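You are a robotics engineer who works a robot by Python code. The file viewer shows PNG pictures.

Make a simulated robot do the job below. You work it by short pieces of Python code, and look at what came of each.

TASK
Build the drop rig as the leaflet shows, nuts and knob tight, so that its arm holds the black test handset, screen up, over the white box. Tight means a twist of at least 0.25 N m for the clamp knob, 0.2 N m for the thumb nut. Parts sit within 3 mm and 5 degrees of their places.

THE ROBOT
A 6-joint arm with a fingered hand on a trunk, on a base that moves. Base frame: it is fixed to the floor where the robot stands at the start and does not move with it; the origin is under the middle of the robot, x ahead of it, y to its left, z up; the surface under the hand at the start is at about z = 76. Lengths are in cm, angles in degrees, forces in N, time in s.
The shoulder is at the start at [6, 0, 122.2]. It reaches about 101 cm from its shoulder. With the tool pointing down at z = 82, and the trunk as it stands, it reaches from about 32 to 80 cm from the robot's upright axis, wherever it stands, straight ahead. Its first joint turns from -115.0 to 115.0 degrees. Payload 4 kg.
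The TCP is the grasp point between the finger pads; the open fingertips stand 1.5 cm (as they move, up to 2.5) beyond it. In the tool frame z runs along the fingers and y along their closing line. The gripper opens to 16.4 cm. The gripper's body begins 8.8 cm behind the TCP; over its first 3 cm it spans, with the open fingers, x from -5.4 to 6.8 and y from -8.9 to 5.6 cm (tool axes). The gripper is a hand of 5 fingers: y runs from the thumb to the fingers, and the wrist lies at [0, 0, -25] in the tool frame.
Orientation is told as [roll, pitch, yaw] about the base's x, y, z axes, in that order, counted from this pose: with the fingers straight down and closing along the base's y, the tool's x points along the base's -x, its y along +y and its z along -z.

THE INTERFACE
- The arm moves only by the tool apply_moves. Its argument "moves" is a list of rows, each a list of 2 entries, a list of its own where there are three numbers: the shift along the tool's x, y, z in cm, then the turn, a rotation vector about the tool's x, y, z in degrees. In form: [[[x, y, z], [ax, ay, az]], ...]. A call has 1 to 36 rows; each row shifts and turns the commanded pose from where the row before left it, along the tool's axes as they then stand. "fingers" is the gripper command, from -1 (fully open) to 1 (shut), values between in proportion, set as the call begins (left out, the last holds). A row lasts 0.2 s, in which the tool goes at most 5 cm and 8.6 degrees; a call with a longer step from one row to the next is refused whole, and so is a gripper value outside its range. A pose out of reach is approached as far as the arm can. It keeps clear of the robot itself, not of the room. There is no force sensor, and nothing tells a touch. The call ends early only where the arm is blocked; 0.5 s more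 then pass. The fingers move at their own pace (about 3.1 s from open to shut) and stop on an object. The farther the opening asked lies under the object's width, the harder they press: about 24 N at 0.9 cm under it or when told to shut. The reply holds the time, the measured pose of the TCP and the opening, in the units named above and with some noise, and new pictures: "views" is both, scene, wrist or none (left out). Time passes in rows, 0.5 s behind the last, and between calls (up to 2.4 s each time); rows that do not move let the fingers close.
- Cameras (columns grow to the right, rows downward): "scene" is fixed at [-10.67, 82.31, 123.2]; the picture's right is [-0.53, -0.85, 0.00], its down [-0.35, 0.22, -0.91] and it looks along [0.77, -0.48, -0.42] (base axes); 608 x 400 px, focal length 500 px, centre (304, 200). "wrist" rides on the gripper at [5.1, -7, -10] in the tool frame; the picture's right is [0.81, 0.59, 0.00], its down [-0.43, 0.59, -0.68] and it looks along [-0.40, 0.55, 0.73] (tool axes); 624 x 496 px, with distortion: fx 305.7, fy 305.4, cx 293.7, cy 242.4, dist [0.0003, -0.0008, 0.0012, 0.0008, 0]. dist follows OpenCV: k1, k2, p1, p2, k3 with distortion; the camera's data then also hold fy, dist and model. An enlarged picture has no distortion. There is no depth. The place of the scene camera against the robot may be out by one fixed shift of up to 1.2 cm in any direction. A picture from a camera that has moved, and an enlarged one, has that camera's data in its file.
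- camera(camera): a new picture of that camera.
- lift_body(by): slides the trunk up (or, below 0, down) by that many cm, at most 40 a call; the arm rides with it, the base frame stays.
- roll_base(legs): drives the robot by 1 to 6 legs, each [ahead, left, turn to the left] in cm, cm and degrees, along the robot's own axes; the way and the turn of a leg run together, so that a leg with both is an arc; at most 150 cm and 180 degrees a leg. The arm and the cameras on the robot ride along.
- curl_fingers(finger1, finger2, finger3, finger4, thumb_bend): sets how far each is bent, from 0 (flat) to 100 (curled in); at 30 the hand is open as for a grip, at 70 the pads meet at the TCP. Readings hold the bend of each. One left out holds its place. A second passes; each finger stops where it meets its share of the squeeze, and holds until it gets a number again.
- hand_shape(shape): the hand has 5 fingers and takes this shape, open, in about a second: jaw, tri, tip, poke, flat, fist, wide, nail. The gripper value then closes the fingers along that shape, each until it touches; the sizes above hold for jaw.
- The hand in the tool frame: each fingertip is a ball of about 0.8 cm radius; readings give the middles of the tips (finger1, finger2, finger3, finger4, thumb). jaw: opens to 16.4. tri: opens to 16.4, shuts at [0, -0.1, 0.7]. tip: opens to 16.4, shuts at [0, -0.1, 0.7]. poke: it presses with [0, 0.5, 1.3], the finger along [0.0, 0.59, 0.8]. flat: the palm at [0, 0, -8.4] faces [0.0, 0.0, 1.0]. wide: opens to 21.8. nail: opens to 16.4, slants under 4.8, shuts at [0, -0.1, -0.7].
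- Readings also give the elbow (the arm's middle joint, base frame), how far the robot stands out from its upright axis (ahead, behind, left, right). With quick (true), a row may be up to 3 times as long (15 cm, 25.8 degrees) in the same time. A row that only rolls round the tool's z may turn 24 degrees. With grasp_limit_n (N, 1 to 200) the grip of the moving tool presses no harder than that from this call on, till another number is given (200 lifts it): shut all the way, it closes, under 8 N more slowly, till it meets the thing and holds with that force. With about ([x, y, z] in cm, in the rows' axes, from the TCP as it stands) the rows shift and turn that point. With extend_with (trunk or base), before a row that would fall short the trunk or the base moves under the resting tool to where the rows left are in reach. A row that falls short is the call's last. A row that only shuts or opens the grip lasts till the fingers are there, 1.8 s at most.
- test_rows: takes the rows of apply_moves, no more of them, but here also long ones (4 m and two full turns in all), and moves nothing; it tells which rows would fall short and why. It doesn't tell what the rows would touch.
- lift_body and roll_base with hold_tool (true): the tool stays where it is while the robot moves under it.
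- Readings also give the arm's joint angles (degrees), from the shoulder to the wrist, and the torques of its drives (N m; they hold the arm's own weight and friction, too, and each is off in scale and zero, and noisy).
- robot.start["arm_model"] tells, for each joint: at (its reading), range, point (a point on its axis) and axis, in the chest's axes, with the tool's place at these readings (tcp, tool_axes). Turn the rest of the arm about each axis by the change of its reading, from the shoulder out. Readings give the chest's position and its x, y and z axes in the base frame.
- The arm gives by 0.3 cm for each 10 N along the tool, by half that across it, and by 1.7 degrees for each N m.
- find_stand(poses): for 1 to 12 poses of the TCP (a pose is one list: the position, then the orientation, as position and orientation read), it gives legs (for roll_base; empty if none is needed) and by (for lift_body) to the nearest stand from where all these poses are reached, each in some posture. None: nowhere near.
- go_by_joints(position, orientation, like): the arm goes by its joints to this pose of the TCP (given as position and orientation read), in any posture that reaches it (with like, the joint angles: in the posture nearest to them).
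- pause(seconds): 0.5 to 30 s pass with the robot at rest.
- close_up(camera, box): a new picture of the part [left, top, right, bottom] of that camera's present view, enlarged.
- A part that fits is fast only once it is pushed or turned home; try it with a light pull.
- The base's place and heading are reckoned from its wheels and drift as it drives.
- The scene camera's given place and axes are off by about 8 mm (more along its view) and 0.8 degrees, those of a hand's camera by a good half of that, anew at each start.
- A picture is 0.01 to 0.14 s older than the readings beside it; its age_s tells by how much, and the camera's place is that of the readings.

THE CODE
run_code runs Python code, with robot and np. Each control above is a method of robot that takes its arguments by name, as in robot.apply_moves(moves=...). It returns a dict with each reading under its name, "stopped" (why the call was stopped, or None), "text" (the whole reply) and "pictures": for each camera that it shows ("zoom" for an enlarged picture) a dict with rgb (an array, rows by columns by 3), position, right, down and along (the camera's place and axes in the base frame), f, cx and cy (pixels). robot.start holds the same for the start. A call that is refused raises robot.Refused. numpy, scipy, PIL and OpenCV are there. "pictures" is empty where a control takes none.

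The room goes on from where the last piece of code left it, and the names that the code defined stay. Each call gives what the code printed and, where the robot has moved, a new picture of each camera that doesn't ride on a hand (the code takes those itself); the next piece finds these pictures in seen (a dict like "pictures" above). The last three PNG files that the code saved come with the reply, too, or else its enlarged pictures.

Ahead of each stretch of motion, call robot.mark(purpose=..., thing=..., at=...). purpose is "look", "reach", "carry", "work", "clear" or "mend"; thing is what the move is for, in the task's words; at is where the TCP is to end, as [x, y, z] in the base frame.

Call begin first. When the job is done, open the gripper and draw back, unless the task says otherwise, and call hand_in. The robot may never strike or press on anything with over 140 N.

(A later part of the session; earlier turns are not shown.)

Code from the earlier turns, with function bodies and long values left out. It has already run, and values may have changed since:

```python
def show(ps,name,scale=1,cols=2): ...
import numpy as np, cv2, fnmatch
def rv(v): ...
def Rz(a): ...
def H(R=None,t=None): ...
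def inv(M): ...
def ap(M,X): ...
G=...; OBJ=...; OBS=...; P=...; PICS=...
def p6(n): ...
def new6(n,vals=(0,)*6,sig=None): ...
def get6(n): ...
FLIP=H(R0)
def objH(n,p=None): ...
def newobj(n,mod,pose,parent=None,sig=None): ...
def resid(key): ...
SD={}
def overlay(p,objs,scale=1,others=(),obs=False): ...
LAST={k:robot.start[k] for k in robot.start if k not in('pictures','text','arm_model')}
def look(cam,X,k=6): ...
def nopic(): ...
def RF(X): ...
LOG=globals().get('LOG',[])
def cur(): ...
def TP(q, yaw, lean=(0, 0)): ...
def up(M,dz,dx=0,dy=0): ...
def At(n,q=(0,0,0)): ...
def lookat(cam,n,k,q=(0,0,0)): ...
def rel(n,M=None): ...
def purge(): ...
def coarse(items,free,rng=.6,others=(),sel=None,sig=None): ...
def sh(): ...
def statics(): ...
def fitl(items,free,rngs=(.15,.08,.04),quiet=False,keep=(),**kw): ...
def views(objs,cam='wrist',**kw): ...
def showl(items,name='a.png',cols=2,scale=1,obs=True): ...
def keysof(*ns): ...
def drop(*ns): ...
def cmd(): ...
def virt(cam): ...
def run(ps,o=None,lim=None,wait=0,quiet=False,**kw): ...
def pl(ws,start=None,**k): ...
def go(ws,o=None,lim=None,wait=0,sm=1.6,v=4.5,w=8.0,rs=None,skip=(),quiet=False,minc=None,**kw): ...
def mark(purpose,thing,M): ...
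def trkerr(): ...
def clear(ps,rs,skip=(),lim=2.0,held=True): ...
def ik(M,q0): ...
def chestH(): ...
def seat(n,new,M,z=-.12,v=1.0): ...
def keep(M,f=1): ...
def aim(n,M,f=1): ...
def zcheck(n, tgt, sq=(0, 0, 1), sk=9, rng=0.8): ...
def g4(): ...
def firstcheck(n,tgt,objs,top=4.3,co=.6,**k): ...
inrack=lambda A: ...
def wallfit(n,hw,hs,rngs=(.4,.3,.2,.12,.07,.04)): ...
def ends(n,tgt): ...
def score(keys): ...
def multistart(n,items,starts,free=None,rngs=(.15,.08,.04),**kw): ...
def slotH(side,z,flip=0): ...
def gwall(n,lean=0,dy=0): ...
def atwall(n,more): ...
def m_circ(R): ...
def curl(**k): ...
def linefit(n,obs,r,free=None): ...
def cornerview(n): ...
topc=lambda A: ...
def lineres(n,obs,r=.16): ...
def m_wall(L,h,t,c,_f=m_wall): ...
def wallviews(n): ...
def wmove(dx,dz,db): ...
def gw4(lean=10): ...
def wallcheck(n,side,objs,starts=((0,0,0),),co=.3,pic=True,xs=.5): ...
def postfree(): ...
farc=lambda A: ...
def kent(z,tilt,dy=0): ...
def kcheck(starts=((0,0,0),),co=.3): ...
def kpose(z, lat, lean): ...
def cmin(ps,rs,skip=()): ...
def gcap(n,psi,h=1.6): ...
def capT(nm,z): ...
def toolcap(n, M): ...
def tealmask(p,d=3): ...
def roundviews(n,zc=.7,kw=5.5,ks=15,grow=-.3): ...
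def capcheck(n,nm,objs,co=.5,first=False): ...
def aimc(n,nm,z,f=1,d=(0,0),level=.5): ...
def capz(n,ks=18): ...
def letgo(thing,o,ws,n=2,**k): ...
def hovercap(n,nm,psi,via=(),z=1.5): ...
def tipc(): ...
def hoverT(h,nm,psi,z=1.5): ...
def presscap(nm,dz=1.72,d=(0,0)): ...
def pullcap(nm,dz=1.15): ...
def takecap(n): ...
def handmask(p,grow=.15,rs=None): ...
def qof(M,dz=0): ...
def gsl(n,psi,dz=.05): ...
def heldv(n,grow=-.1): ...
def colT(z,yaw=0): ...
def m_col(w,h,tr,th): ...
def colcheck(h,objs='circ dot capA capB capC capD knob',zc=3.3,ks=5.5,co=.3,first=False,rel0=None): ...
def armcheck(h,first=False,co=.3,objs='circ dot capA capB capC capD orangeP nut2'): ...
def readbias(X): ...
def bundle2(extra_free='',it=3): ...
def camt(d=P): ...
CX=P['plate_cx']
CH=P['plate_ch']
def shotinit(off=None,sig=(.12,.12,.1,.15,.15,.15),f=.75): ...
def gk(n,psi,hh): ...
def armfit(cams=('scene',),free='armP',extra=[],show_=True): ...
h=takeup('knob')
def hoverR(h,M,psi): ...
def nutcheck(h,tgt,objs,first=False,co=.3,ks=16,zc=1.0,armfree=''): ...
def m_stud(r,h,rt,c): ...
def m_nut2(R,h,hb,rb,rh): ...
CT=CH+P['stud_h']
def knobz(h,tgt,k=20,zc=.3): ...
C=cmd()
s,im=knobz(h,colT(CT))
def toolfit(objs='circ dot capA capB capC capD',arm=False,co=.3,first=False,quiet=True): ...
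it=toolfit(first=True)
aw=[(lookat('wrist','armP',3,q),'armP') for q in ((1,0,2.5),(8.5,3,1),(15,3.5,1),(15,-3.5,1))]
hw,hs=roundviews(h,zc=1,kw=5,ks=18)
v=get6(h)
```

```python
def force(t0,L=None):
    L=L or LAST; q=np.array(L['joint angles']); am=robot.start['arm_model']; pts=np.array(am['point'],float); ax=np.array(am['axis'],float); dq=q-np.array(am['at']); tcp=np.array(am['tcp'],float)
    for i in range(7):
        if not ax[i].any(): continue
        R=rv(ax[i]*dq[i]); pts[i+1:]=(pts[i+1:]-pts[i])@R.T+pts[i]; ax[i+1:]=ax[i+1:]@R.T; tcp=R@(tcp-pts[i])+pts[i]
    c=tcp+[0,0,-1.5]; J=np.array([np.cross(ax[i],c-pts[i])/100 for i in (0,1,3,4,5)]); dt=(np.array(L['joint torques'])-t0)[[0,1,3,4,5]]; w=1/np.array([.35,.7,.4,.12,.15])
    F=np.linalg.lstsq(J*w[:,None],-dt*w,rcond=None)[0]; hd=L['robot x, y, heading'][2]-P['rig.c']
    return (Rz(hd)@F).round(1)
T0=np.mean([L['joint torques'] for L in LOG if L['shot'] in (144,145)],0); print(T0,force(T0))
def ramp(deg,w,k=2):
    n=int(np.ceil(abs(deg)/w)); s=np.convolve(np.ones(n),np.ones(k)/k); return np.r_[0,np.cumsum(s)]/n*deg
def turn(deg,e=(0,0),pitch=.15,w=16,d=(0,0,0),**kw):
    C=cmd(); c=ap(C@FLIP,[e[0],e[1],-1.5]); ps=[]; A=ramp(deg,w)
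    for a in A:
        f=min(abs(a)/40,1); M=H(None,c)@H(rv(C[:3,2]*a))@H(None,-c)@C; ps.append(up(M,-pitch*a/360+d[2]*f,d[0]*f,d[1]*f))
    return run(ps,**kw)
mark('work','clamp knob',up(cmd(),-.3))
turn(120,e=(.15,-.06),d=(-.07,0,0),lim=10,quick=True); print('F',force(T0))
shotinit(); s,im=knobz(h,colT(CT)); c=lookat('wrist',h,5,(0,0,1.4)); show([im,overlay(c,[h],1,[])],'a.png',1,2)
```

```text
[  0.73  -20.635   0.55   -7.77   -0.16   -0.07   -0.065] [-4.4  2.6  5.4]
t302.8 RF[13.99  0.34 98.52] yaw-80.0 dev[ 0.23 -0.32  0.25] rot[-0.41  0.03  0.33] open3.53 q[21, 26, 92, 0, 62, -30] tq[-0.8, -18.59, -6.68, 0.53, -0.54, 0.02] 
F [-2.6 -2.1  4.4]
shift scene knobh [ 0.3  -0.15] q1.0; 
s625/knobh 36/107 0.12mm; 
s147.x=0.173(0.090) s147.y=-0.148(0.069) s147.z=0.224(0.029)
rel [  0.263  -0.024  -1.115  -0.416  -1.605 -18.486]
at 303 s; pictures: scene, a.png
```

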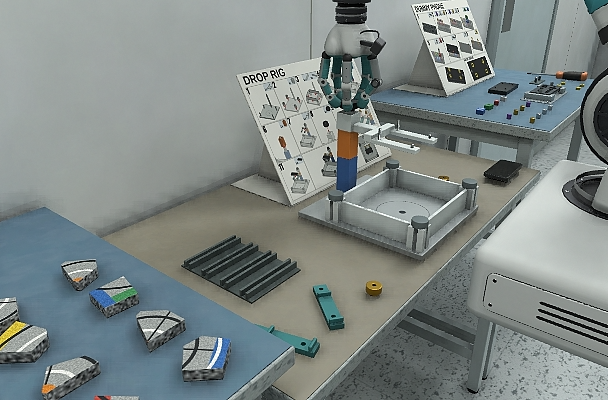

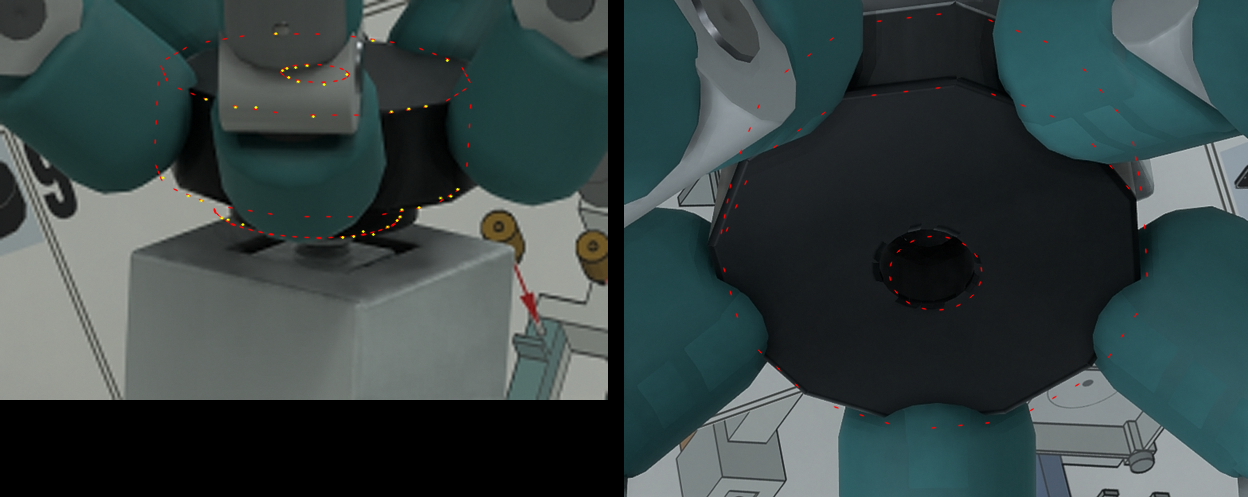

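```python
newobj('knobP','knob',[CX,0,CT-1.1,0,0,0],'rig'); OBJ['knobP'].update(free='',ghost=True)
def roundz(n,s=None,k=20,free='z',rng=.3,zc=.5,c=None):
    if s is None: s=look('scene',ap(objH(n),[0,0,zc]),k)
    s['mask']=handmask(s,-.25) if s['shot']==G['shot'] else s.get('mask',np.zeros(s['rgb'].shape[:2],bool)); tealmask(s)
    if c is not None: P[n+'.c']=c
    coarse([(s,n)],n+':z',rng,others=[x for x in ('armP',) if x in OBJ]); fitl([(s,n)],n+':'+free,rngs=(.08,.05,.03),thr=.6); im=overlay(s,[n],1,['armP'],True); drop(n); return im
i1=roundz('knobP',PICS[615],c=102); i2=roundz('knobP',PICS[625],c=-18); print(CT); show([i1,i2],'a.png',1,2)
```

```text
shift scene knobP [ 0.   -0.05] q1.3; 
s615/knobP 36/67 0.07mm; 
knobP.z=18.929(0.006)
shift scene knobP [0.   0.04] q1.9; 
s625/knobP 29/92 0.08mm; 
knobP.z=18.886(0.005)
19.986118469210453
at 303 s; pictures: a.png
```

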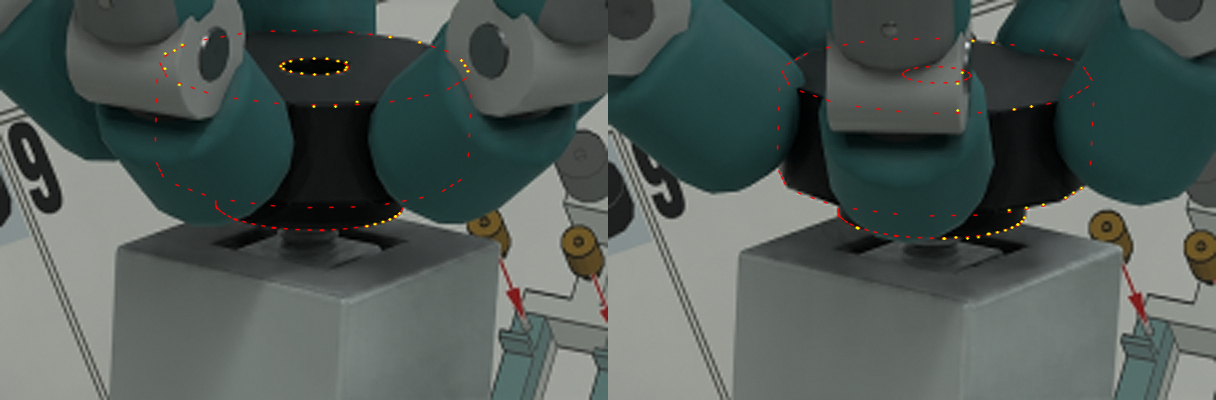

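```python
turn(195,e=(.09,-.07),d=(-.06,-.05,.02),w=20,quick=True); print('F',force(T0))
i1=roundz('knobP',c=P['knobP.c']-195); show([i1],'a.png',1,1)
```

```text
t305.3 RF[13.8   0.1  98.46] yaw85.0 dev[ 0.1 -0.4  0.2] rot[ 0.2  -0.02  0.33] open3.46 q[22, 25, 93, 0, 62, 164] tq[-0.39, -16.83, -6.41, 0.34, -0.65, -0.1] 
F [-2.9 -1.1  6.7]
shift scene knobP [0.01 0.06] q1.8; 
s627/knobP 33/95 0.07mm; 
knobP.z=18.827(0.005)
at 305 s; pictures: scene, a.png
```

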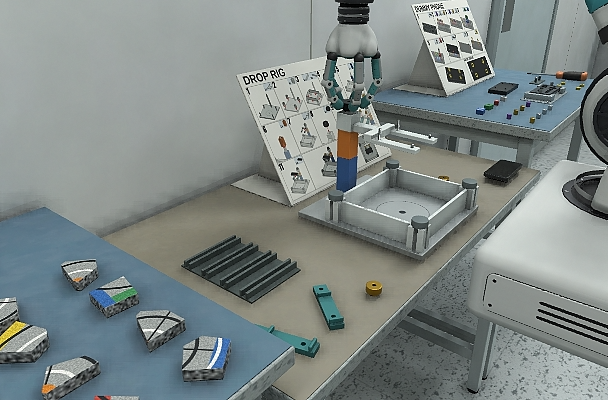

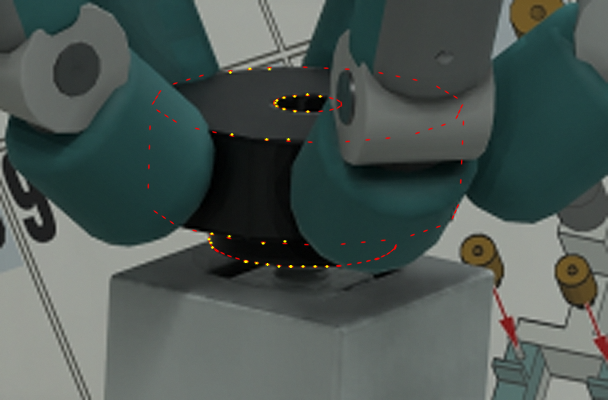

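```python
def rollps(C,deg,w=23.9):
    return [C@H(Rz(a)) for a in ramp(deg,w)]
def back(deg,o,d=(0,0,0)):
    C=cmd(); D_=up(C,d[2],d[0],d[1]); return run([C,C]+rollps(D_,-deg),o=o)
def centre(n,objs='circ dot',zc=1.2,k=4):
    # where the roll axis stands against the round part on its stud, from the wrist camera
    shotinit(); w=lookat('wrist',n,k,(0,0,zc)); w['mask']=handmask(w,-.2); tealmask(w); it=views(objs) if objs else []
    c0=P[n+'.c']; best=None; s0=get6(sh())
    for dc in (-10,0,10):
        new6(sh(),s0,sig=(.15,.15,.05,.15,.15,.15)); P[n+'.c']=c0+dc; coarse([(w,n)],sh()+':xy',.35)
        fitl([(w,n)],sh()+' '+n+':c',rngs=(.1,.06,.04),thr=.6,quiet=True); k_=(w['id'],n); e=np.median(abs(resid(k_)*OBS[k_]['sc']))/len(OBS[k_]['i'])
        if best is None or e<best[0]: best=(e,get6(sh()),P[n+'.c'])
    for k_,v in zip(p6(sh()),best[1]): P[k_]=v
    P[n+'.c']=best[2]; fitl([(w,n)],sh()+' '+n+':c',rngs=(.05,.03),thr=.6)
    X=ap(inv(objH('rig')),ap(cur(),[0,0,1.2]))-ap(inv(objH('rig')),objH(n)[:3,3]); print('axis-part',X.round(3)); im=overlay(w,[n],1,[],True); drop(n); return X,im
OBJ['knobh']['ghost']=True; OBJ['knobP'].pop('ghost',None)
back(330,4.9,d=(.01,.05,.15)); T0k=np.array(LAST['joint torques'])
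i1=roundz('knobP'); X,im=centre('knobP'); show([i1,im],'a.png',1,2)
```

```text
t310.1 RF[13.81  0.15 98.61] yaw55.0 dev[ 0.09 -0.39 -0.01] rot[-0.14 -0.02  0.13] open4.87 q[21, 25, 93, 0, 61, -166] tq[0.82, -19.75, -7.88, -0.09, -0.16, -0.08] 
shift scene knobP [-0.01  0.  ] q1.9; 
s628/knobP 52/108 0.07mm; 
knobP.z=18.829(0.004)
shift wrist knobP [0.05 0.05] q2.5; 
shift wrist knobP [0.05 0.05] q3.0; 
shift wrist knobP [0.06 0.05] q2.5; 
w629/knobP 67/75 0.07mm; 
s149.x=0.127(0.010) s149.y=-0.123(0.012) s149.z=-0.152(0.020) s149.a=-0.138(0.139) s149.b=-0.079(0.141) s149.c=0.020(0.150) knobP.c=-212.882(0.966)
axis-part [-0.007 -0.01   0.893]
at 310 s; pictures: scene, a.png
```

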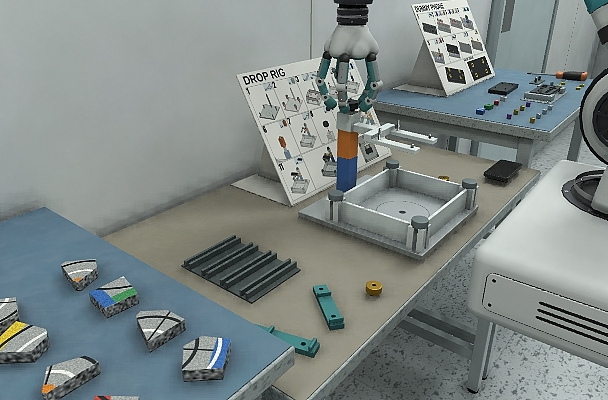

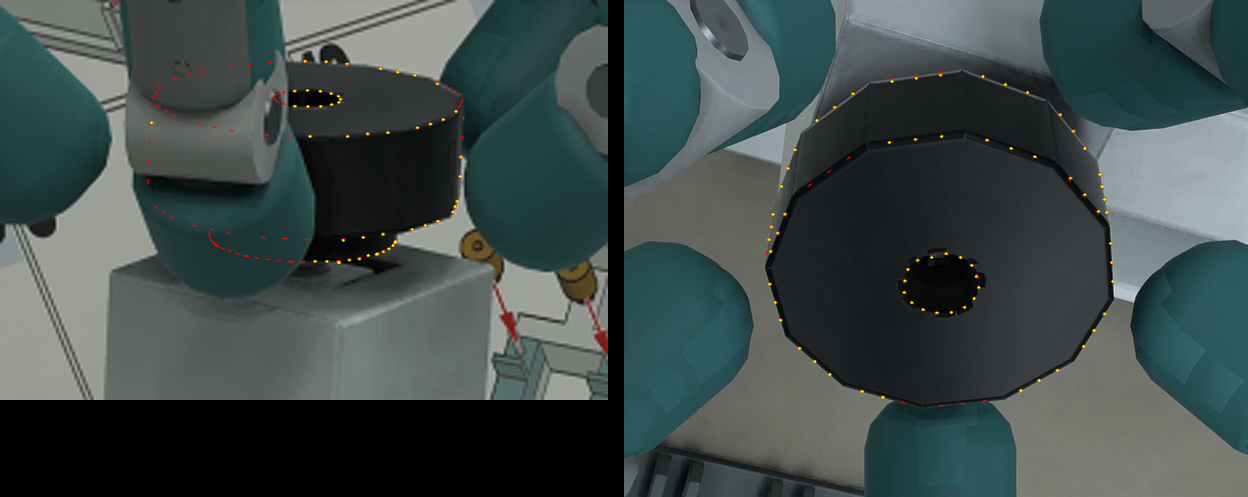

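```python
def stroke(deg,lim,feed=.06,n=2,w=23.9):
    C=cmd(); D_=up(C,-feed); return run([C]*(n+1)+rollps(D_,deg,w),o=0,lim=lim)
stroke(330,10); print('F',force(T0k),tipc())
i1=roundz('knobP',c=P['knobP.c']-330); c=lookat('wrist','knobP',4,(0,0,1.2)); show([i1,c['rgb']],'a.png',1,2)
```

```text
t315.1 RF[13.81  0.15 98.55] yaw85.0 dev[ 0.11 -0.34 -0.14] rot[ 0.28 -0.23  0.03] open3.31 q[22, 25, 93, 0, 61, 164] tq[1.8, -22.32, -7.65, -0.47, 0.71, 0.01] 
F [ 3.9  0.3 -4.2] (array([ 0.105, -0.053]), np.float64(2.44387931768733))
shift scene knobP [0.01 0.12] q1.4; 
s631/knobP 40/108 0.09mm; 
knobP.z=18.715(0.005)
at 315 s; pictures: scene, a.png
```

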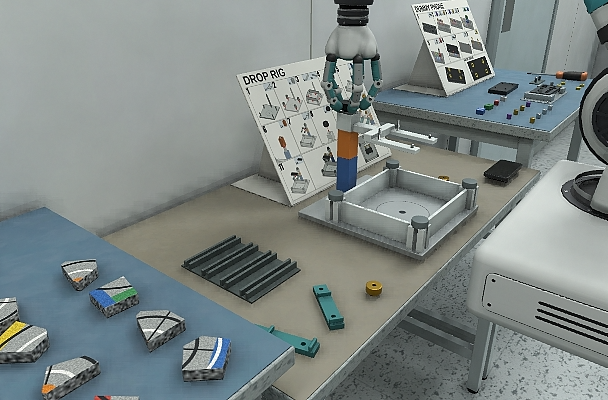

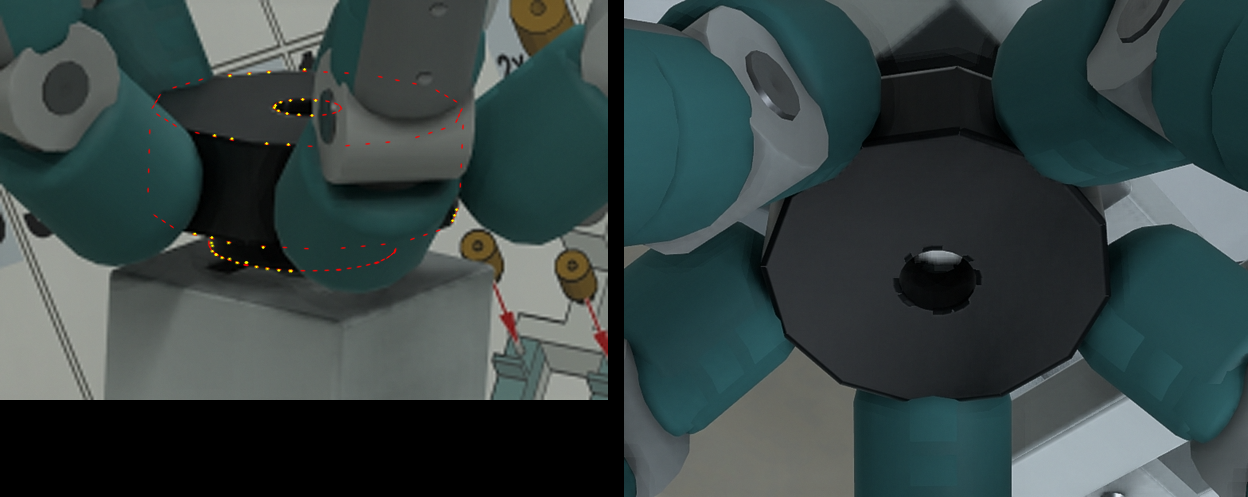

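```python
back(330,4.9,d=(0,0,-.04)); T0k=np.array(LAST['joint torques'])
stroke(330,10,feed=.1); print('F',force(T0k),tipc())
i1=roundz('knobP',c=P['knobP.c']-330); c=lookat('wrist','knobP',4,(0,0,1.2)); show([i1,c['rgb']],'a.png',1,2)
```

```text
t320.1 RF[13.81  0.15 98.51] yaw55.0 dev[ 0.12 -0.28 -0.05] rot[0.06 0.08 0.13] open4.92 q[22, 26, 93, 0, 62, -166] tq[0.6, -20.71, -7.82, -0.17, 0.04, 0.03] 
t325.3 RF[13.81  0.15 98.41] yaw85.0 dev[ 0.04 -0.37 -0.02] rot[ 0.02  0.2  -0.07] open3.33 q[22, 26, 93, 0, 62, 164] tq[0.65, -22.67, -8.95, -0.18, -1.05, -0.05] 
F [-3.4  1.4 -0.5] (array([ 0.06 , -0.031]), np.float64(2.4055033078218924))
shift scene knobP [0.   0.12] q1.6; 
s633/knobP 40/108 0.09mm; 
knobP.z=18.601(0.005)
at 325 s; pictures: scene, a.png
```

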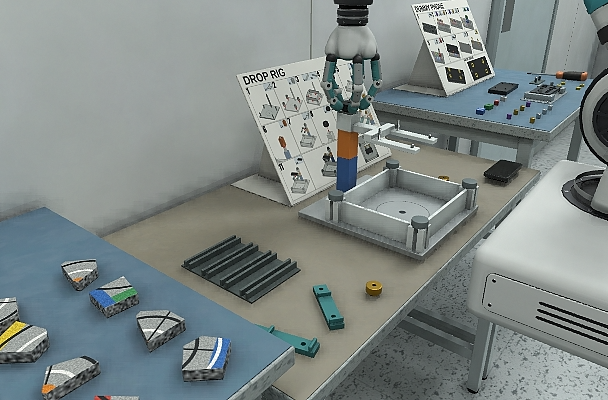

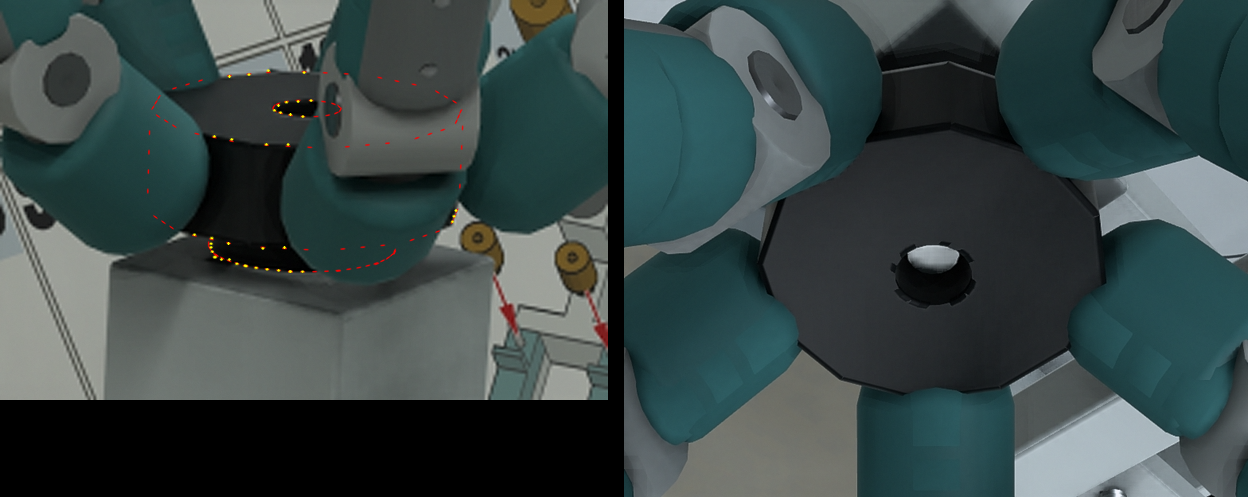

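```python
back(330,4.9); T0k=np.array(LAST['joint torques'])
stroke(240,10,feed=.1); print('F',force(T0k),tipc())
i1=roundz('knobP',c=P['knobP.c']-240); ia=armfit(free='armP:zabc'); c=lookat('wrist','knobP',4,(0,0,1.2)); show([i1,overlay(ia[0][0],['armP'],1,['knobP'],True),c['rgb']],'a.png',1,3)
```

```text
t330.3 RF[13.81  0.15 98.41] yaw55.0 dev[ 0.15 -0.26  0.17] rot[ 0.03 -0.14  0.43] open4.81 q[22, 26, 93, 0, 62, -166] tq[0.69, -20.4, -7.9, -0.14, -0.01, 0.08] 
t334.2 RF[13.81  0.15 98.31] yaw-185.0 dev[ 0.07 -0.42  0.1 ] rot[ 0.01  0.1  -0.07] open3.31 q[22, 26, 93, 0, 62, 74] tq[0.37, -20.53, -6.64, 0.01, 0.46, -0.03] 
F [ 1.6 -1.3  0.4] (array([ 0.062, -0.016]), np.float64(2.4883896762468822))
shift scene knobP [-0.05  0.09] q2.2; 
s635/knobP 31/108 0.04mm; 
knobP.z=18.511(0.005)
s636/armP 198/207 0.15mm; s637/armP 239/246 0.14mm; 
armP.z=14.951(0.007) armP.a=-0.056(0.057) armP.b=-1.487(0.041) armP.c=179.829(0.032)
at 334 s; pictures: scene, a.png
```

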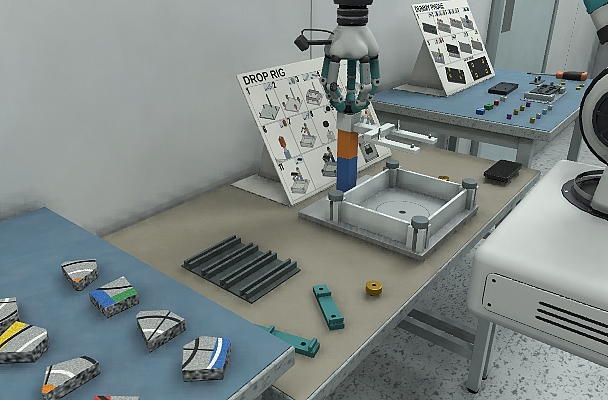

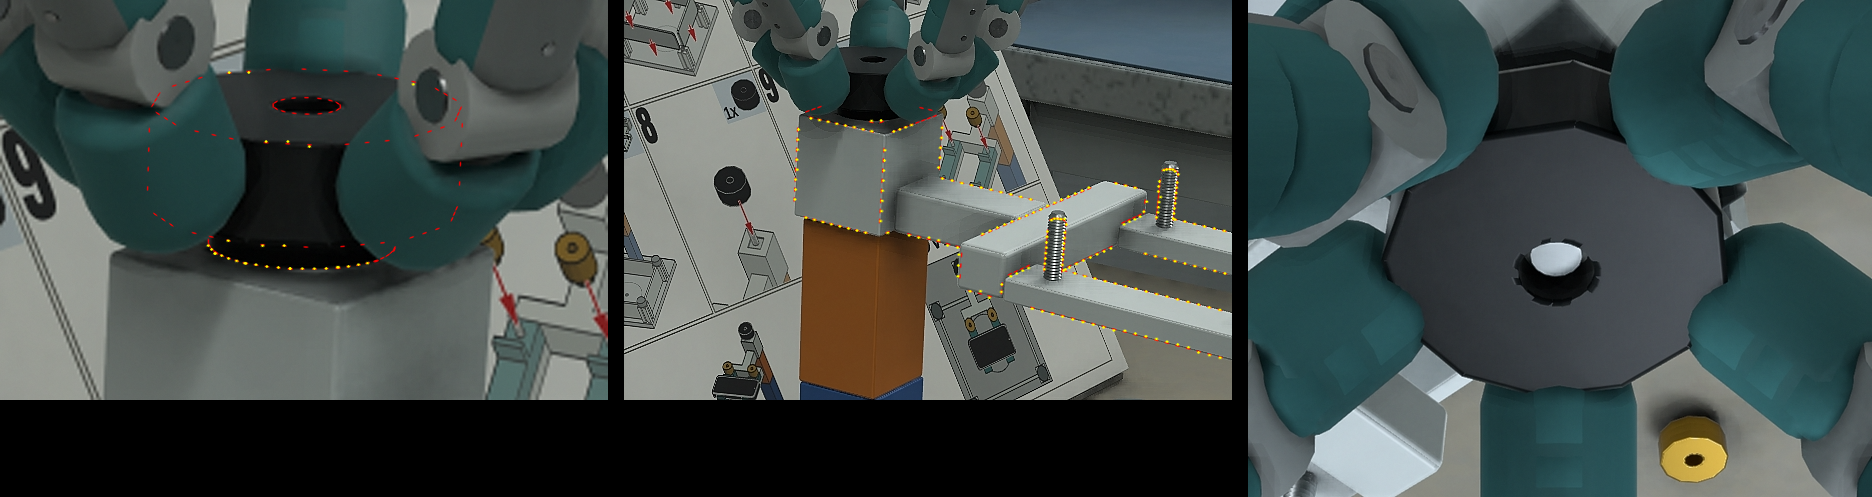

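```python
def more(deg,w=12,**k): return run(rollps(cmd(),deg,w),**k)
def kstate(dc,n='knobP'):
    print('F',force(T0k),'t7',LAST['joint torques'][6],tipc()); i1=roundz(n,c=P[n+'.c']-dc); ia=armfit(free='armP:zabc'); c=lookat('wrist',n,4,(0,0,1.2)); show([i1,overlay(ia[0][0],['armP'],1,[n],True),c['rgb']],'a.png',.8,3); purge()
more(92,15); kstate(92)
```

```text
t336.3 RF[13.81  0.15 98.31] yaw83.0 dev[ 0.04 -0.39  0.08] rot[ 0.1  -0.01  0.03] open3.39 q[22, 26, 93, 0, 61, 166] tq[0.18, -20.25, -7.12, -0.09, 0.55, -0.03] 
F [ 1.8 -1.2 -0.3] t7 -0.03 (array([ 0.01 , -0.084]), np.float64(2.5062810404954643))
shift scene knobP [0.   0.03] q1.8; 
s639/knobP 38/108 0.06mm; 
knobP.z=18.485(0.005)
s640/armP 201/208 0.12mm; s641/armP 246/247 0.14mm; 
armP.z=14.935(0.007) armP.a=-0.004(0.057) armP.b=-1.348(0.039) armP.c=179.662(0.031)
at 336 s; pictures: scene, a.png
```

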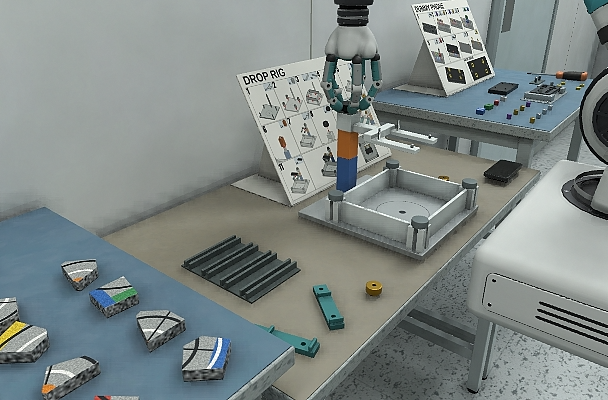

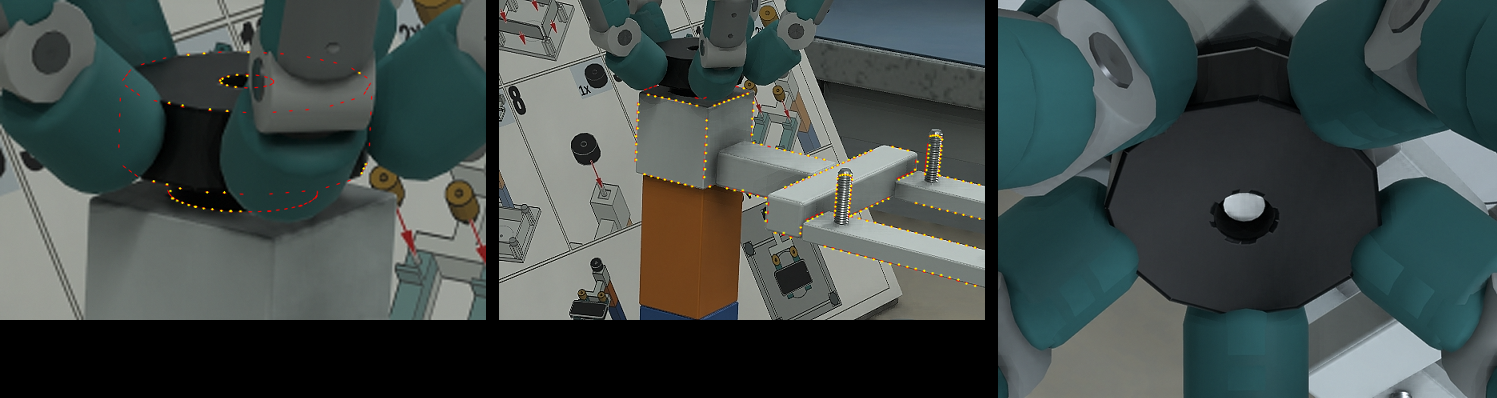

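```python
back(330,4.9); T0k=np.array(LAST['joint torques'])
stroke(100,14,feed=.03,w=15); kstate(100)
```

```text
t341.1 RF[13.81  0.15 98.31] yaw53.0 dev[ 0.03 -0.34 -0.1 ] rot[0.   0.   0.34] open4.94 q[22, 26, 93, 0, 61, -164] tq[0.35, -20.89, -7.4, -0.22, -0.27, 0.01] 
t344.9 RF[13.81  0.15 98.28] yaw-47.0 dev[ 0.13 -0.44  0.03] rot[-0.15 -0.14  0.14] open3.28 q[22, 26, 93, 0, 61, -64] tq[0.57, -20.94, -7.42, -0.13, 0.33, -0.05] 
F [ 1.9 -0.8 -1.6] t7 -0.05 (array([-0.034,  0.009]), np.float64(2.40163306698723))
shift scene knobP [0.   0.04] q1.9; 
s643/knobP 23/97 0.04mm; 
knobP.z=18.450(0.006)
s644/armP 194/206 0.14mm; s645/armP 235/243 0.19mm; 
armP.z=14.933(0.008) armP.a=-0.038(0.057) armP.b=-0.731(0.044) armP.c=178.652(0.031)
at 345 s; pictures: scene, a.png
```

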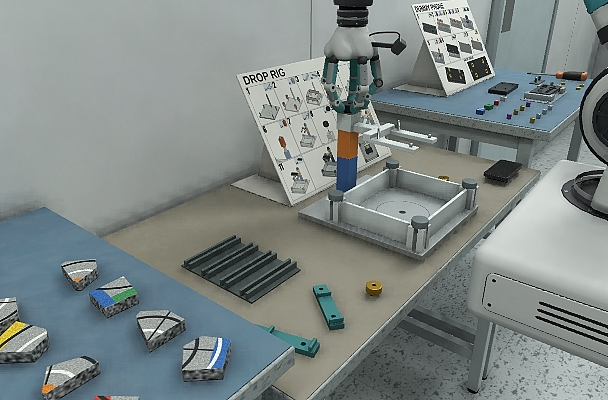

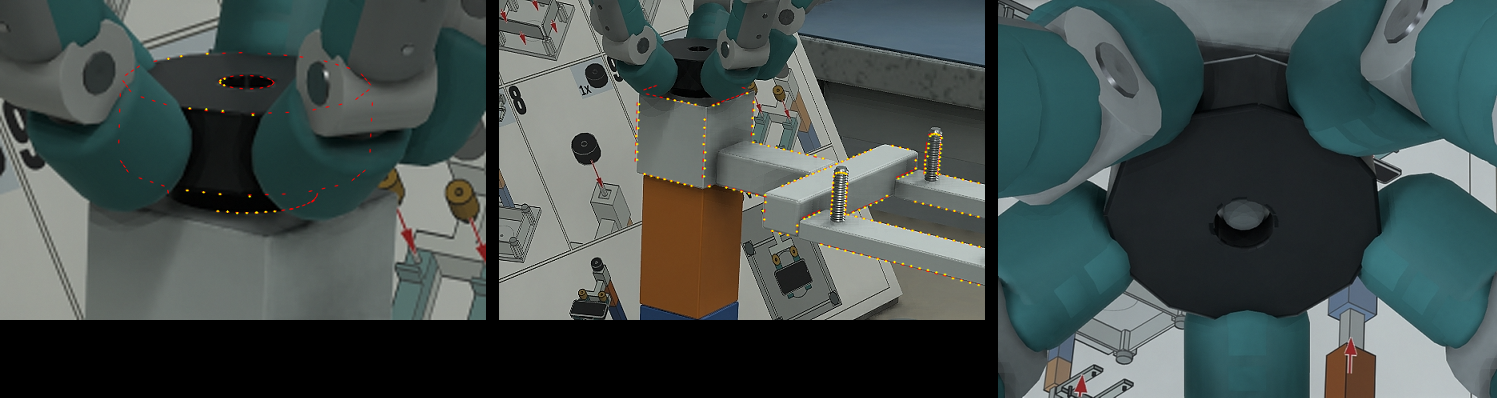

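```python
more(60,12); kstate(60)
```

```text
t346.5 RF[13.81  0.15 98.28] yaw-107.0 dev[ 0.14 -0.43  0.02] rot[-0.44 -0.07 -0.06] open3.34 q[21, 25, 93, 0, 61, -4] tq[1.65, -21.52, -7.92, -0.6, 1.24, -0.02] 
F [ 5.5 -0.  -5.1] t7 -0.02 (array([-0.006,  0.045]), np.float64(2.4245168475830363))
shift scene knobP [0.03 0.03] q1.9; 
s647/knobP 14/86 0.09mm; 
knobP.z=18.439(0.008)
s648/armP 190/205 0.14mm; s649/armP 235/242 0.15mm; 
armP.z=14.916(0.008) armP.a=-0.070(0.057) armP.b=-0.362(0.043) armP.c=178.567(0.031)
at 346 s; pictures: scene, a.png
```

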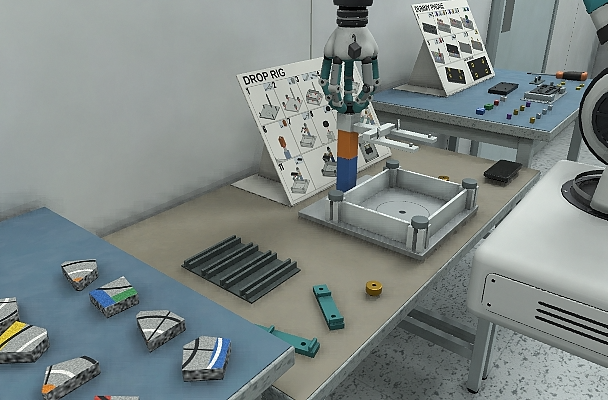

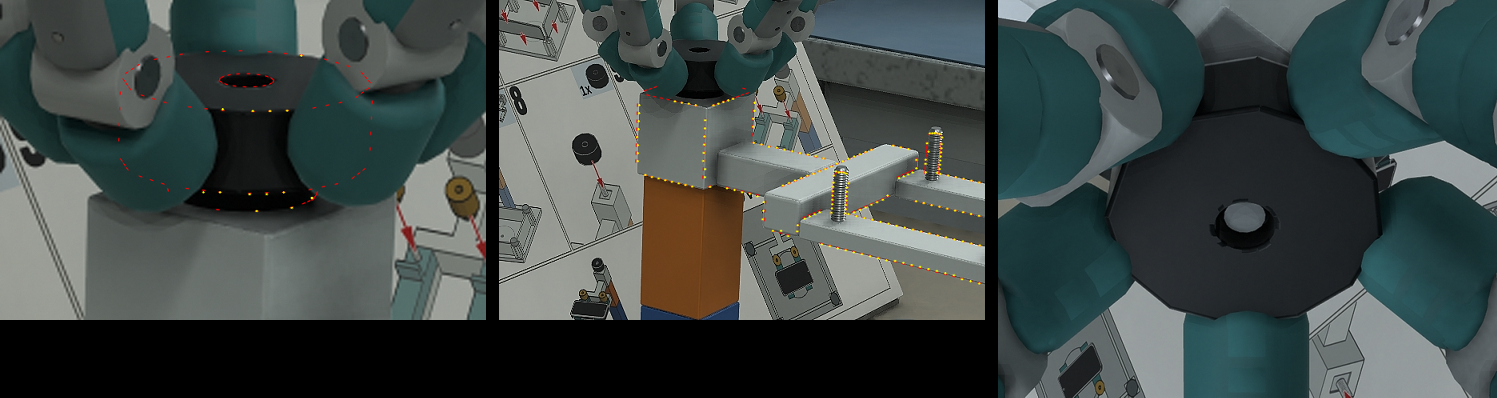

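```python
C=cmd(); g=TP([13.84,0.12,95.87],-91.2); mark('mend','fork arm',g)
ps=[C]+pl([up(g,2.2),(g,.9)],sm=1.2); clear(ps[2:],4.05,lim=1.2,held=False)
run(ps,o=6.4); T0h=np.array(LAST['joint torques'])
shotinit(); w=lookat('wrist','armP',2.5,(0,0,3)); tealmask(w); w2=lookat('wrist','knobP',3.5,(0,0,1.2)); w2['mask']=handmask(w2,-.2); tealmask(w2)
coarse([(w2,'knobP')],sh()+':xy',.35); fitl([(w2,'knobP')],sh()+' knobP:c',rngs=(.1,.06,.04),thr=.6); trkerr(); print(RF(cur()[:3,3]),'hub top',At('armP',(0,0,3.5)))
ia=armfit(free='armP',extra=[(w,'armP')]); drop('knobP'); showl([(w2,'knobP'),(w,'armP')]+ia,cols=2,scale=.8)
```

```text
rows 5 clear {'armP': (0.3, 5.0, 34), 'knobP': (0.31, 0.0, 20)}
t349.4 RF[13.84  0.12 95.87] yaw-91.2 dev[ 0.08 -0.28  0.01] rot[0.   0.   0.13] open6.39 q[22, 27, 94, 0, 58, -20] tq[0.42, -20.93, -7.26, -0.14, -0.11, 0.01] 
shift wrist knobP [ 0.03 -0.12] q2.6; 
w652/knobP 67/75 0.07mm; 
s159.x=0.056(0.018) s159.y=-0.109(0.007) s159.z=0.049(0.018) s159.a=0.034(0.139) s159.b=0.075(0.138) s159.c=0.020(0.150) knobP.c=-1363.420(1.032)
true-cmd [ 0.017 -0.121  0.049] [0.06 0.06 0.02] true-read [-0.06  0.16  0.04] [ 0.06  0.06 -0.11]
[13.857 -0.001 95.919] hub top [13.954  0.013 95.951]
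s653/armP 180/205 0.18mm; s654/armP 231/242 0.15mm; w651/armP 44/59 0.13mm; 
armP.x=13.924(0.008) armP.y=-0.029(0.008) armP.z=14.925(0.009) armP.a=-0.063(0.057) armP.b=-0.213(0.045) armP.c=178.157(0.048)
at 349 s; pictures: scene, a.png
```

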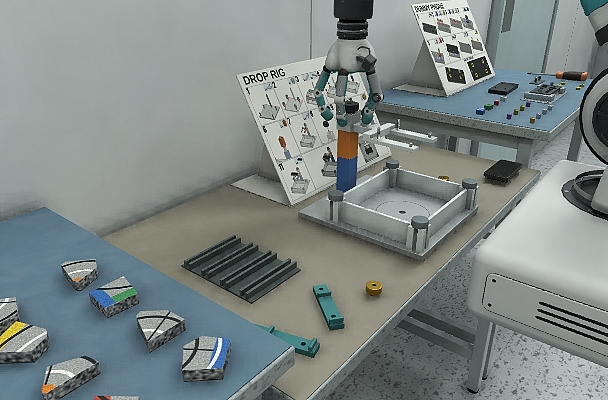

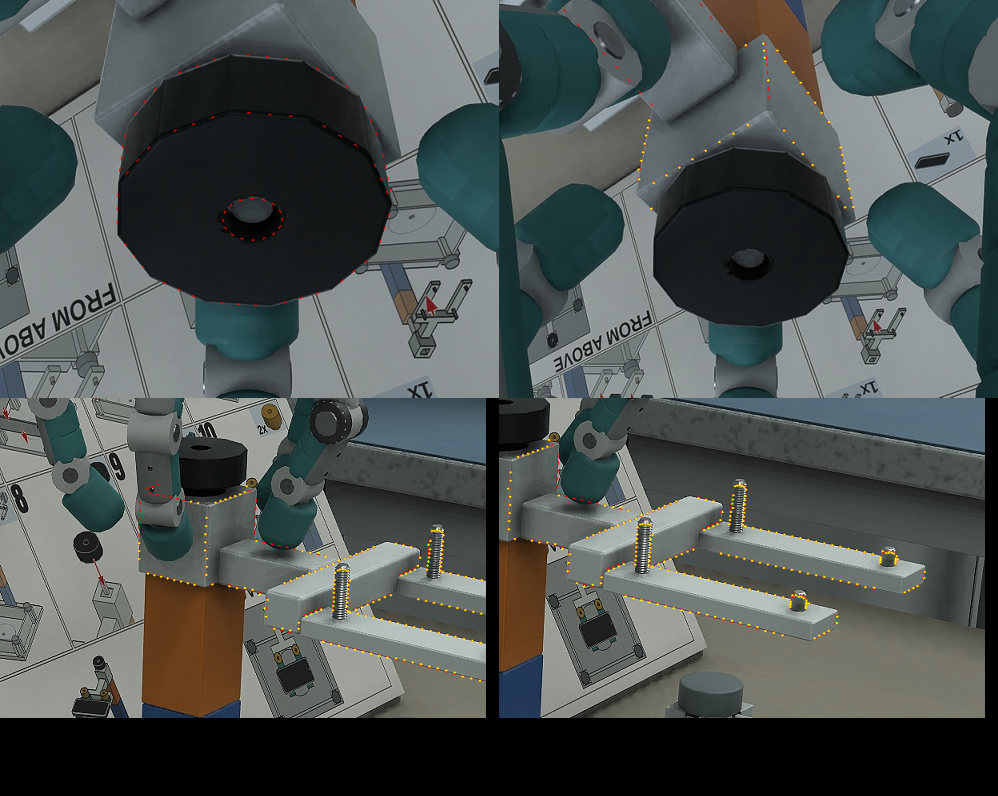

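```python
C=cmd(); run([C]*4+rollps(C,-2.6,1.3),o=0,lim=14,wait=1); print('F',force(T0h),tipc(),np.array(LAST['fingertips'])[:,2])
ia=armfit(free='armP:abc'); c=lookat('wrist','armP',2.5,(0,0,3)); show([overlay(ia[0][0],['armP'],1,['knobP'],True),c['rgb']],'a.png',1,2)
```

```text
t352.5 RF[13.84  0.12 95.87] yaw-88.6 dev[ 0.07 -0.22 -0.03] rot[-0.    0.2  -0.37] open3.50 q[22, 27, 94, 0, 59, -22] tq[0.48, -20.56, -7.25, -0.09, 0.79, -0.23] 
F [ 2.8 -1.1 -2.1] (array([-0.036,  0.327]), np.float64(2.5782126982437736)) [0.6  0.5  0.47 0.63 0.6 ]
s655/armP 172/204 0.19mm; s656/armP 227/244 0.16mm; 
armP.a=-0.056(0.058) armP.b=-0.216(0.019) armP.c=179.079(0.031)
at 353 s; pictures: scene, a.png
```

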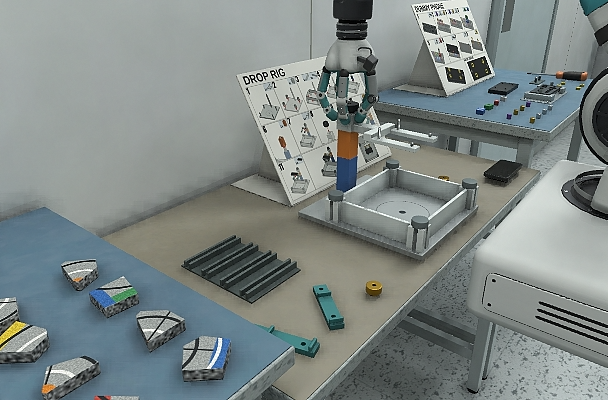

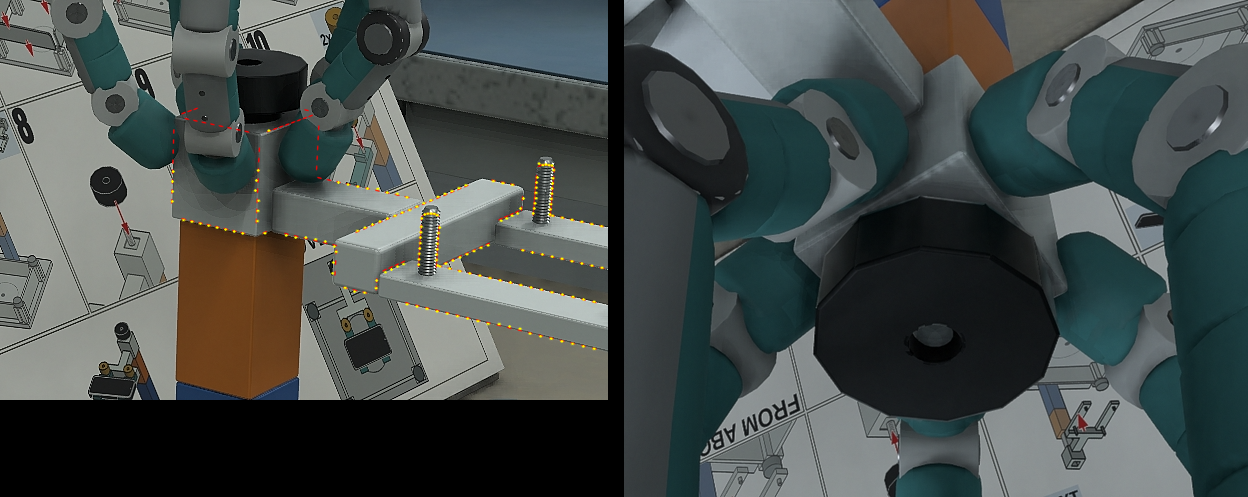

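```python
C=cmd(); run(rollps(C,-1.5,1.5),wait=1); print('F',force(T0h))
ia=armfit(free='armP:abc'); nopic()
```

```text
t353.4 RF[13.84  0.12 95.87] yaw-87.1 dev[ 0.1  -0.23 -0.03] rot[-0.1  -0.   -0.27] open3.51 q[22, 27, 94, 0, 58, -23] tq[1.13, -20.73, -7.71, -0.64, -0.18, -0.31] 
F [ 0.3  1.8 -0.2]
s658/armP 168/203 0.22mm; s659/armP 224/244 0.17mm; 
armP.a=-0.053(0.059) armP.b=-0.201(0.019) armP.c=180.509(0.032)
at 353 s; pictures: scene, z.png
```

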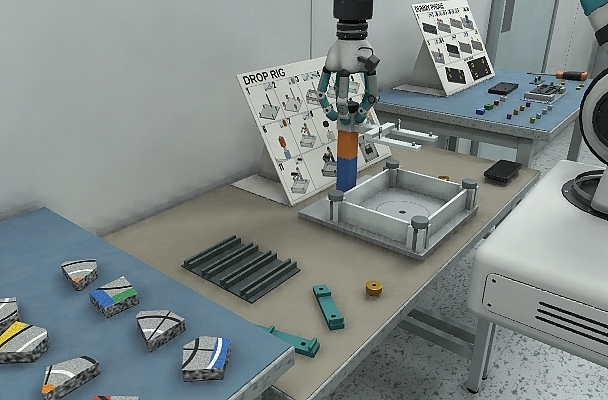

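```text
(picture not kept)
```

```python
C=cmd(); g=TP([13.83,0.13,98.25],-86); mark('reach','clamp knob',g)
run([C,C]+pl([(g,1.0)],sm=1.2),o=5.4); T0k=np.array(LAST['joint torques'])
X,im=centre('knobP',objs=''); ia=armfit(free='armP:abc'); show([im],'a.png',1,1)
```

```text
t356.1 RF[13.83  0.13 98.25] yaw-86.0 dev[-0.04 -0.19 -0.02] rot[-0.09 -0.11 -0.07] open5.58 q[21, 26, 93, 0, 61, -24] tq[0.38, -20.75, -7.42, -0.12, 0.02, 0.01] 
shift wrist knobP [-0.07 -0.03] q2.4; 
shift wrist knobP [-0.06 -0.03] q3.0; 
shift wrist knobP [-0.07 -0.03] q2.3; 
w660/knobP 74/75 0.07mm; 
s162.x=-0.027(0.015) s162.y=0.016(0.006) s162.z=-0.093(0.019) s162.a=0.020(0.140) s162.b=-0.053(0.136) s162.c=-0.130(0.150) knobP.c=-1363.151(0.888)
axis-part [-0.084  0.155  0.984]
s661/armP 197/204 0.20mm; s662/armP 244/244 0.19mm; 
armP.a=-0.070(0.057) armP.b=-0.154(0.019) armP.c=179.678(0.032)
at 356 s; pictures: scene, a.png
```

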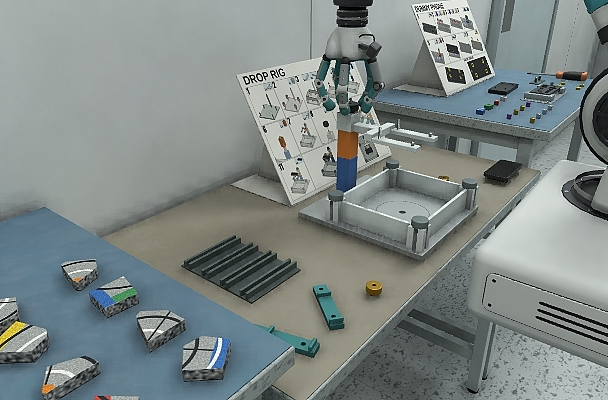

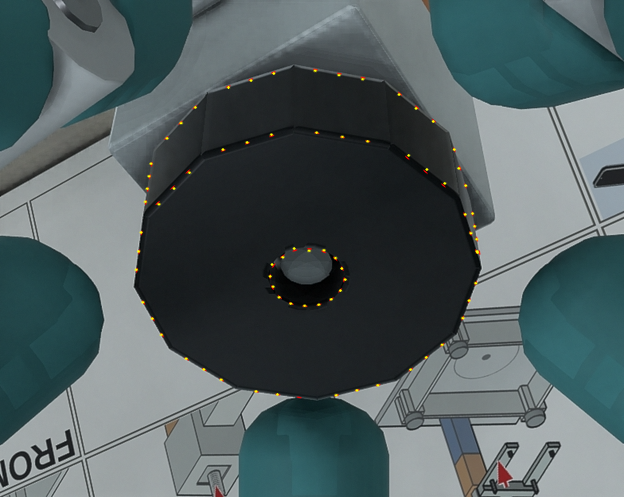

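```python
C=cmd(); D_=up(C,0,.06,-.11); mark('work','clamp knob',D_)
run([C,D_,D_,D_]+rollps(D_,30,10),o=0,lim=18)
def t7(n=1): return LAST['joint torques'][6]
def kyaw(n='knobP'):
    # yaw of the part in the hand, from the wrist camera
    shotinit(); w=lookat('wrist',n,4,(0,0,1.2)); w['mask']=handmask(w,-.3); tealmask(w); c0=P[n+'.c']
    coarse([(w,n)],sh()+':xy',.3); fitl([(w,n)],sh()+' '+n+':c',rngs=(.1,.06,.04),thr=.6,quiet=True); print('lag %.1f(%.1f)'%(P[n+'.c']-c0,SD[n+'.c'])); im=overlay(w,[n],1,[],True); drop(n); return im
kstate(30); show([kyaw()],'b.png',.8,1)
```

```text
t358.2 RF[13.89  0.02 98.25] yaw-116.0 dev[-0.04 -0.13 -0.08] rot[0.04 0.31 0.43] open3.36 q[22, 26, 93, 0, 62, 5] tq[0.35, -21.05, -9.0, 0.05, -1.11, 0.01] 
F [-4.1  1.1  0.5] t7 0.01 (array([0.046, 0.072]), np.float64(2.392991850773321))
shift scene knobP [0.13 0.  ] q1.1; 
s663/knobP 11/83 0.14mm; 
knobP.z=18.429(0.008)
s664/armP 195/206 0.16mm; s665/armP 238/244 0.17mm; 
armP.z=14.906(0.008) armP.a=-0.064(0.056) armP.b=-0.062(0.042) armP.c=179.043(0.032)
shift wrist knobP [ 0.01 -0.05] q2.1; 
lag 6.3(1.8)
at 358 s; pictures: scene, a.png, b.png
```

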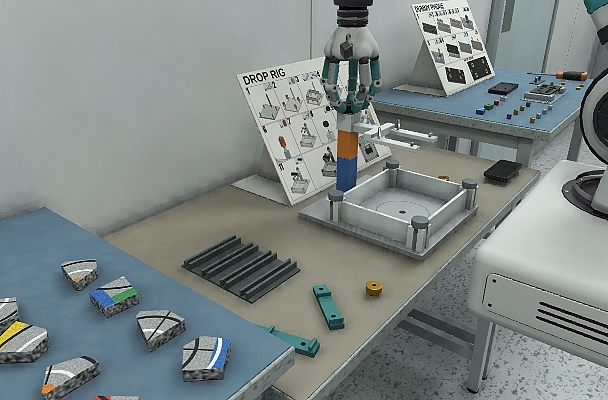

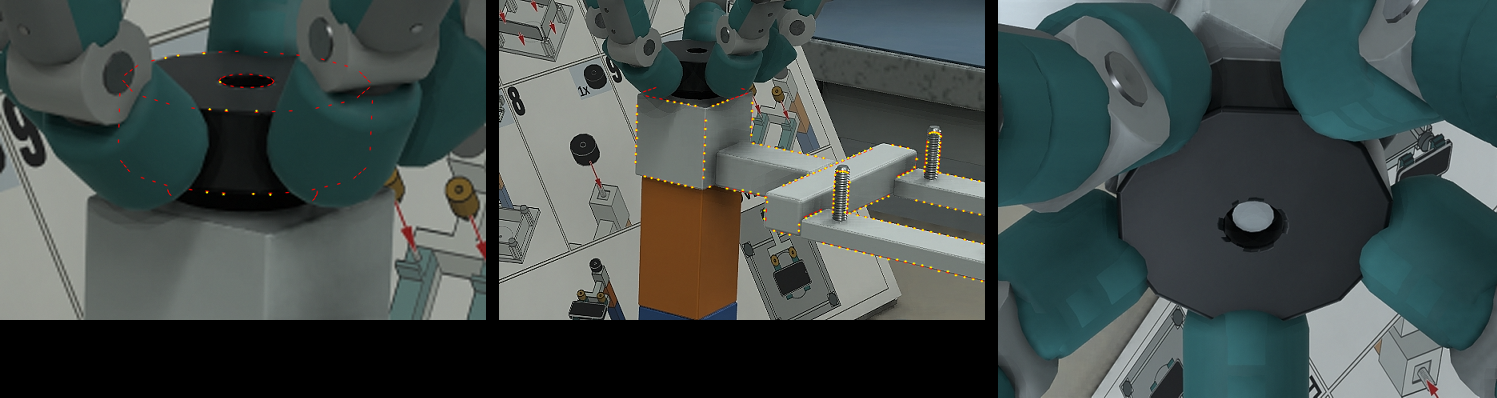

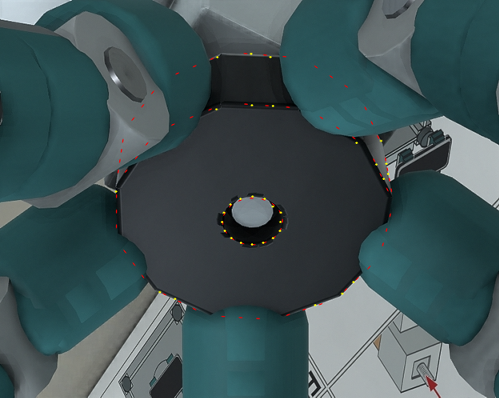

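```python
def kstep(deg,w=8,n='knobP',arm=True,**k):
    more(deg,w,**k); P[n+'.c']-=deg; print('F',force(T0k),'t7',t7()); im=kyaw(n)
    if arm: armfit(free='armP:zabc')
    show([im],'a.png',.7,1); purge()
kstep(15)
```

```text
t359.3 RF[13.89  0.02 98.25] yaw-131.0 dev[-0.05 -0.1  -0.09] rot[-0.14 -0.01  0.03] open3.33 q[22, 26, 93, 0, 61, 20] tq[0.99, -20.9, -8.46, -0.29, -0.88, 0.06] 
F [-2.8  2.   0.8] t7 0.06
shift wrist knobP [ 0.02 -0.06] q2.2; 
lag 1.8(1.7)
s669/armP 201/205 0.15mm; s670/armP 242/242 0.14mm; 
armP.z=14.901(0.007) armP.a=-0.062(0.056) armP.b=-0.094(0.038) armP.c=178.576(0.031)
at 359 s; pictures: scene, a.png
```

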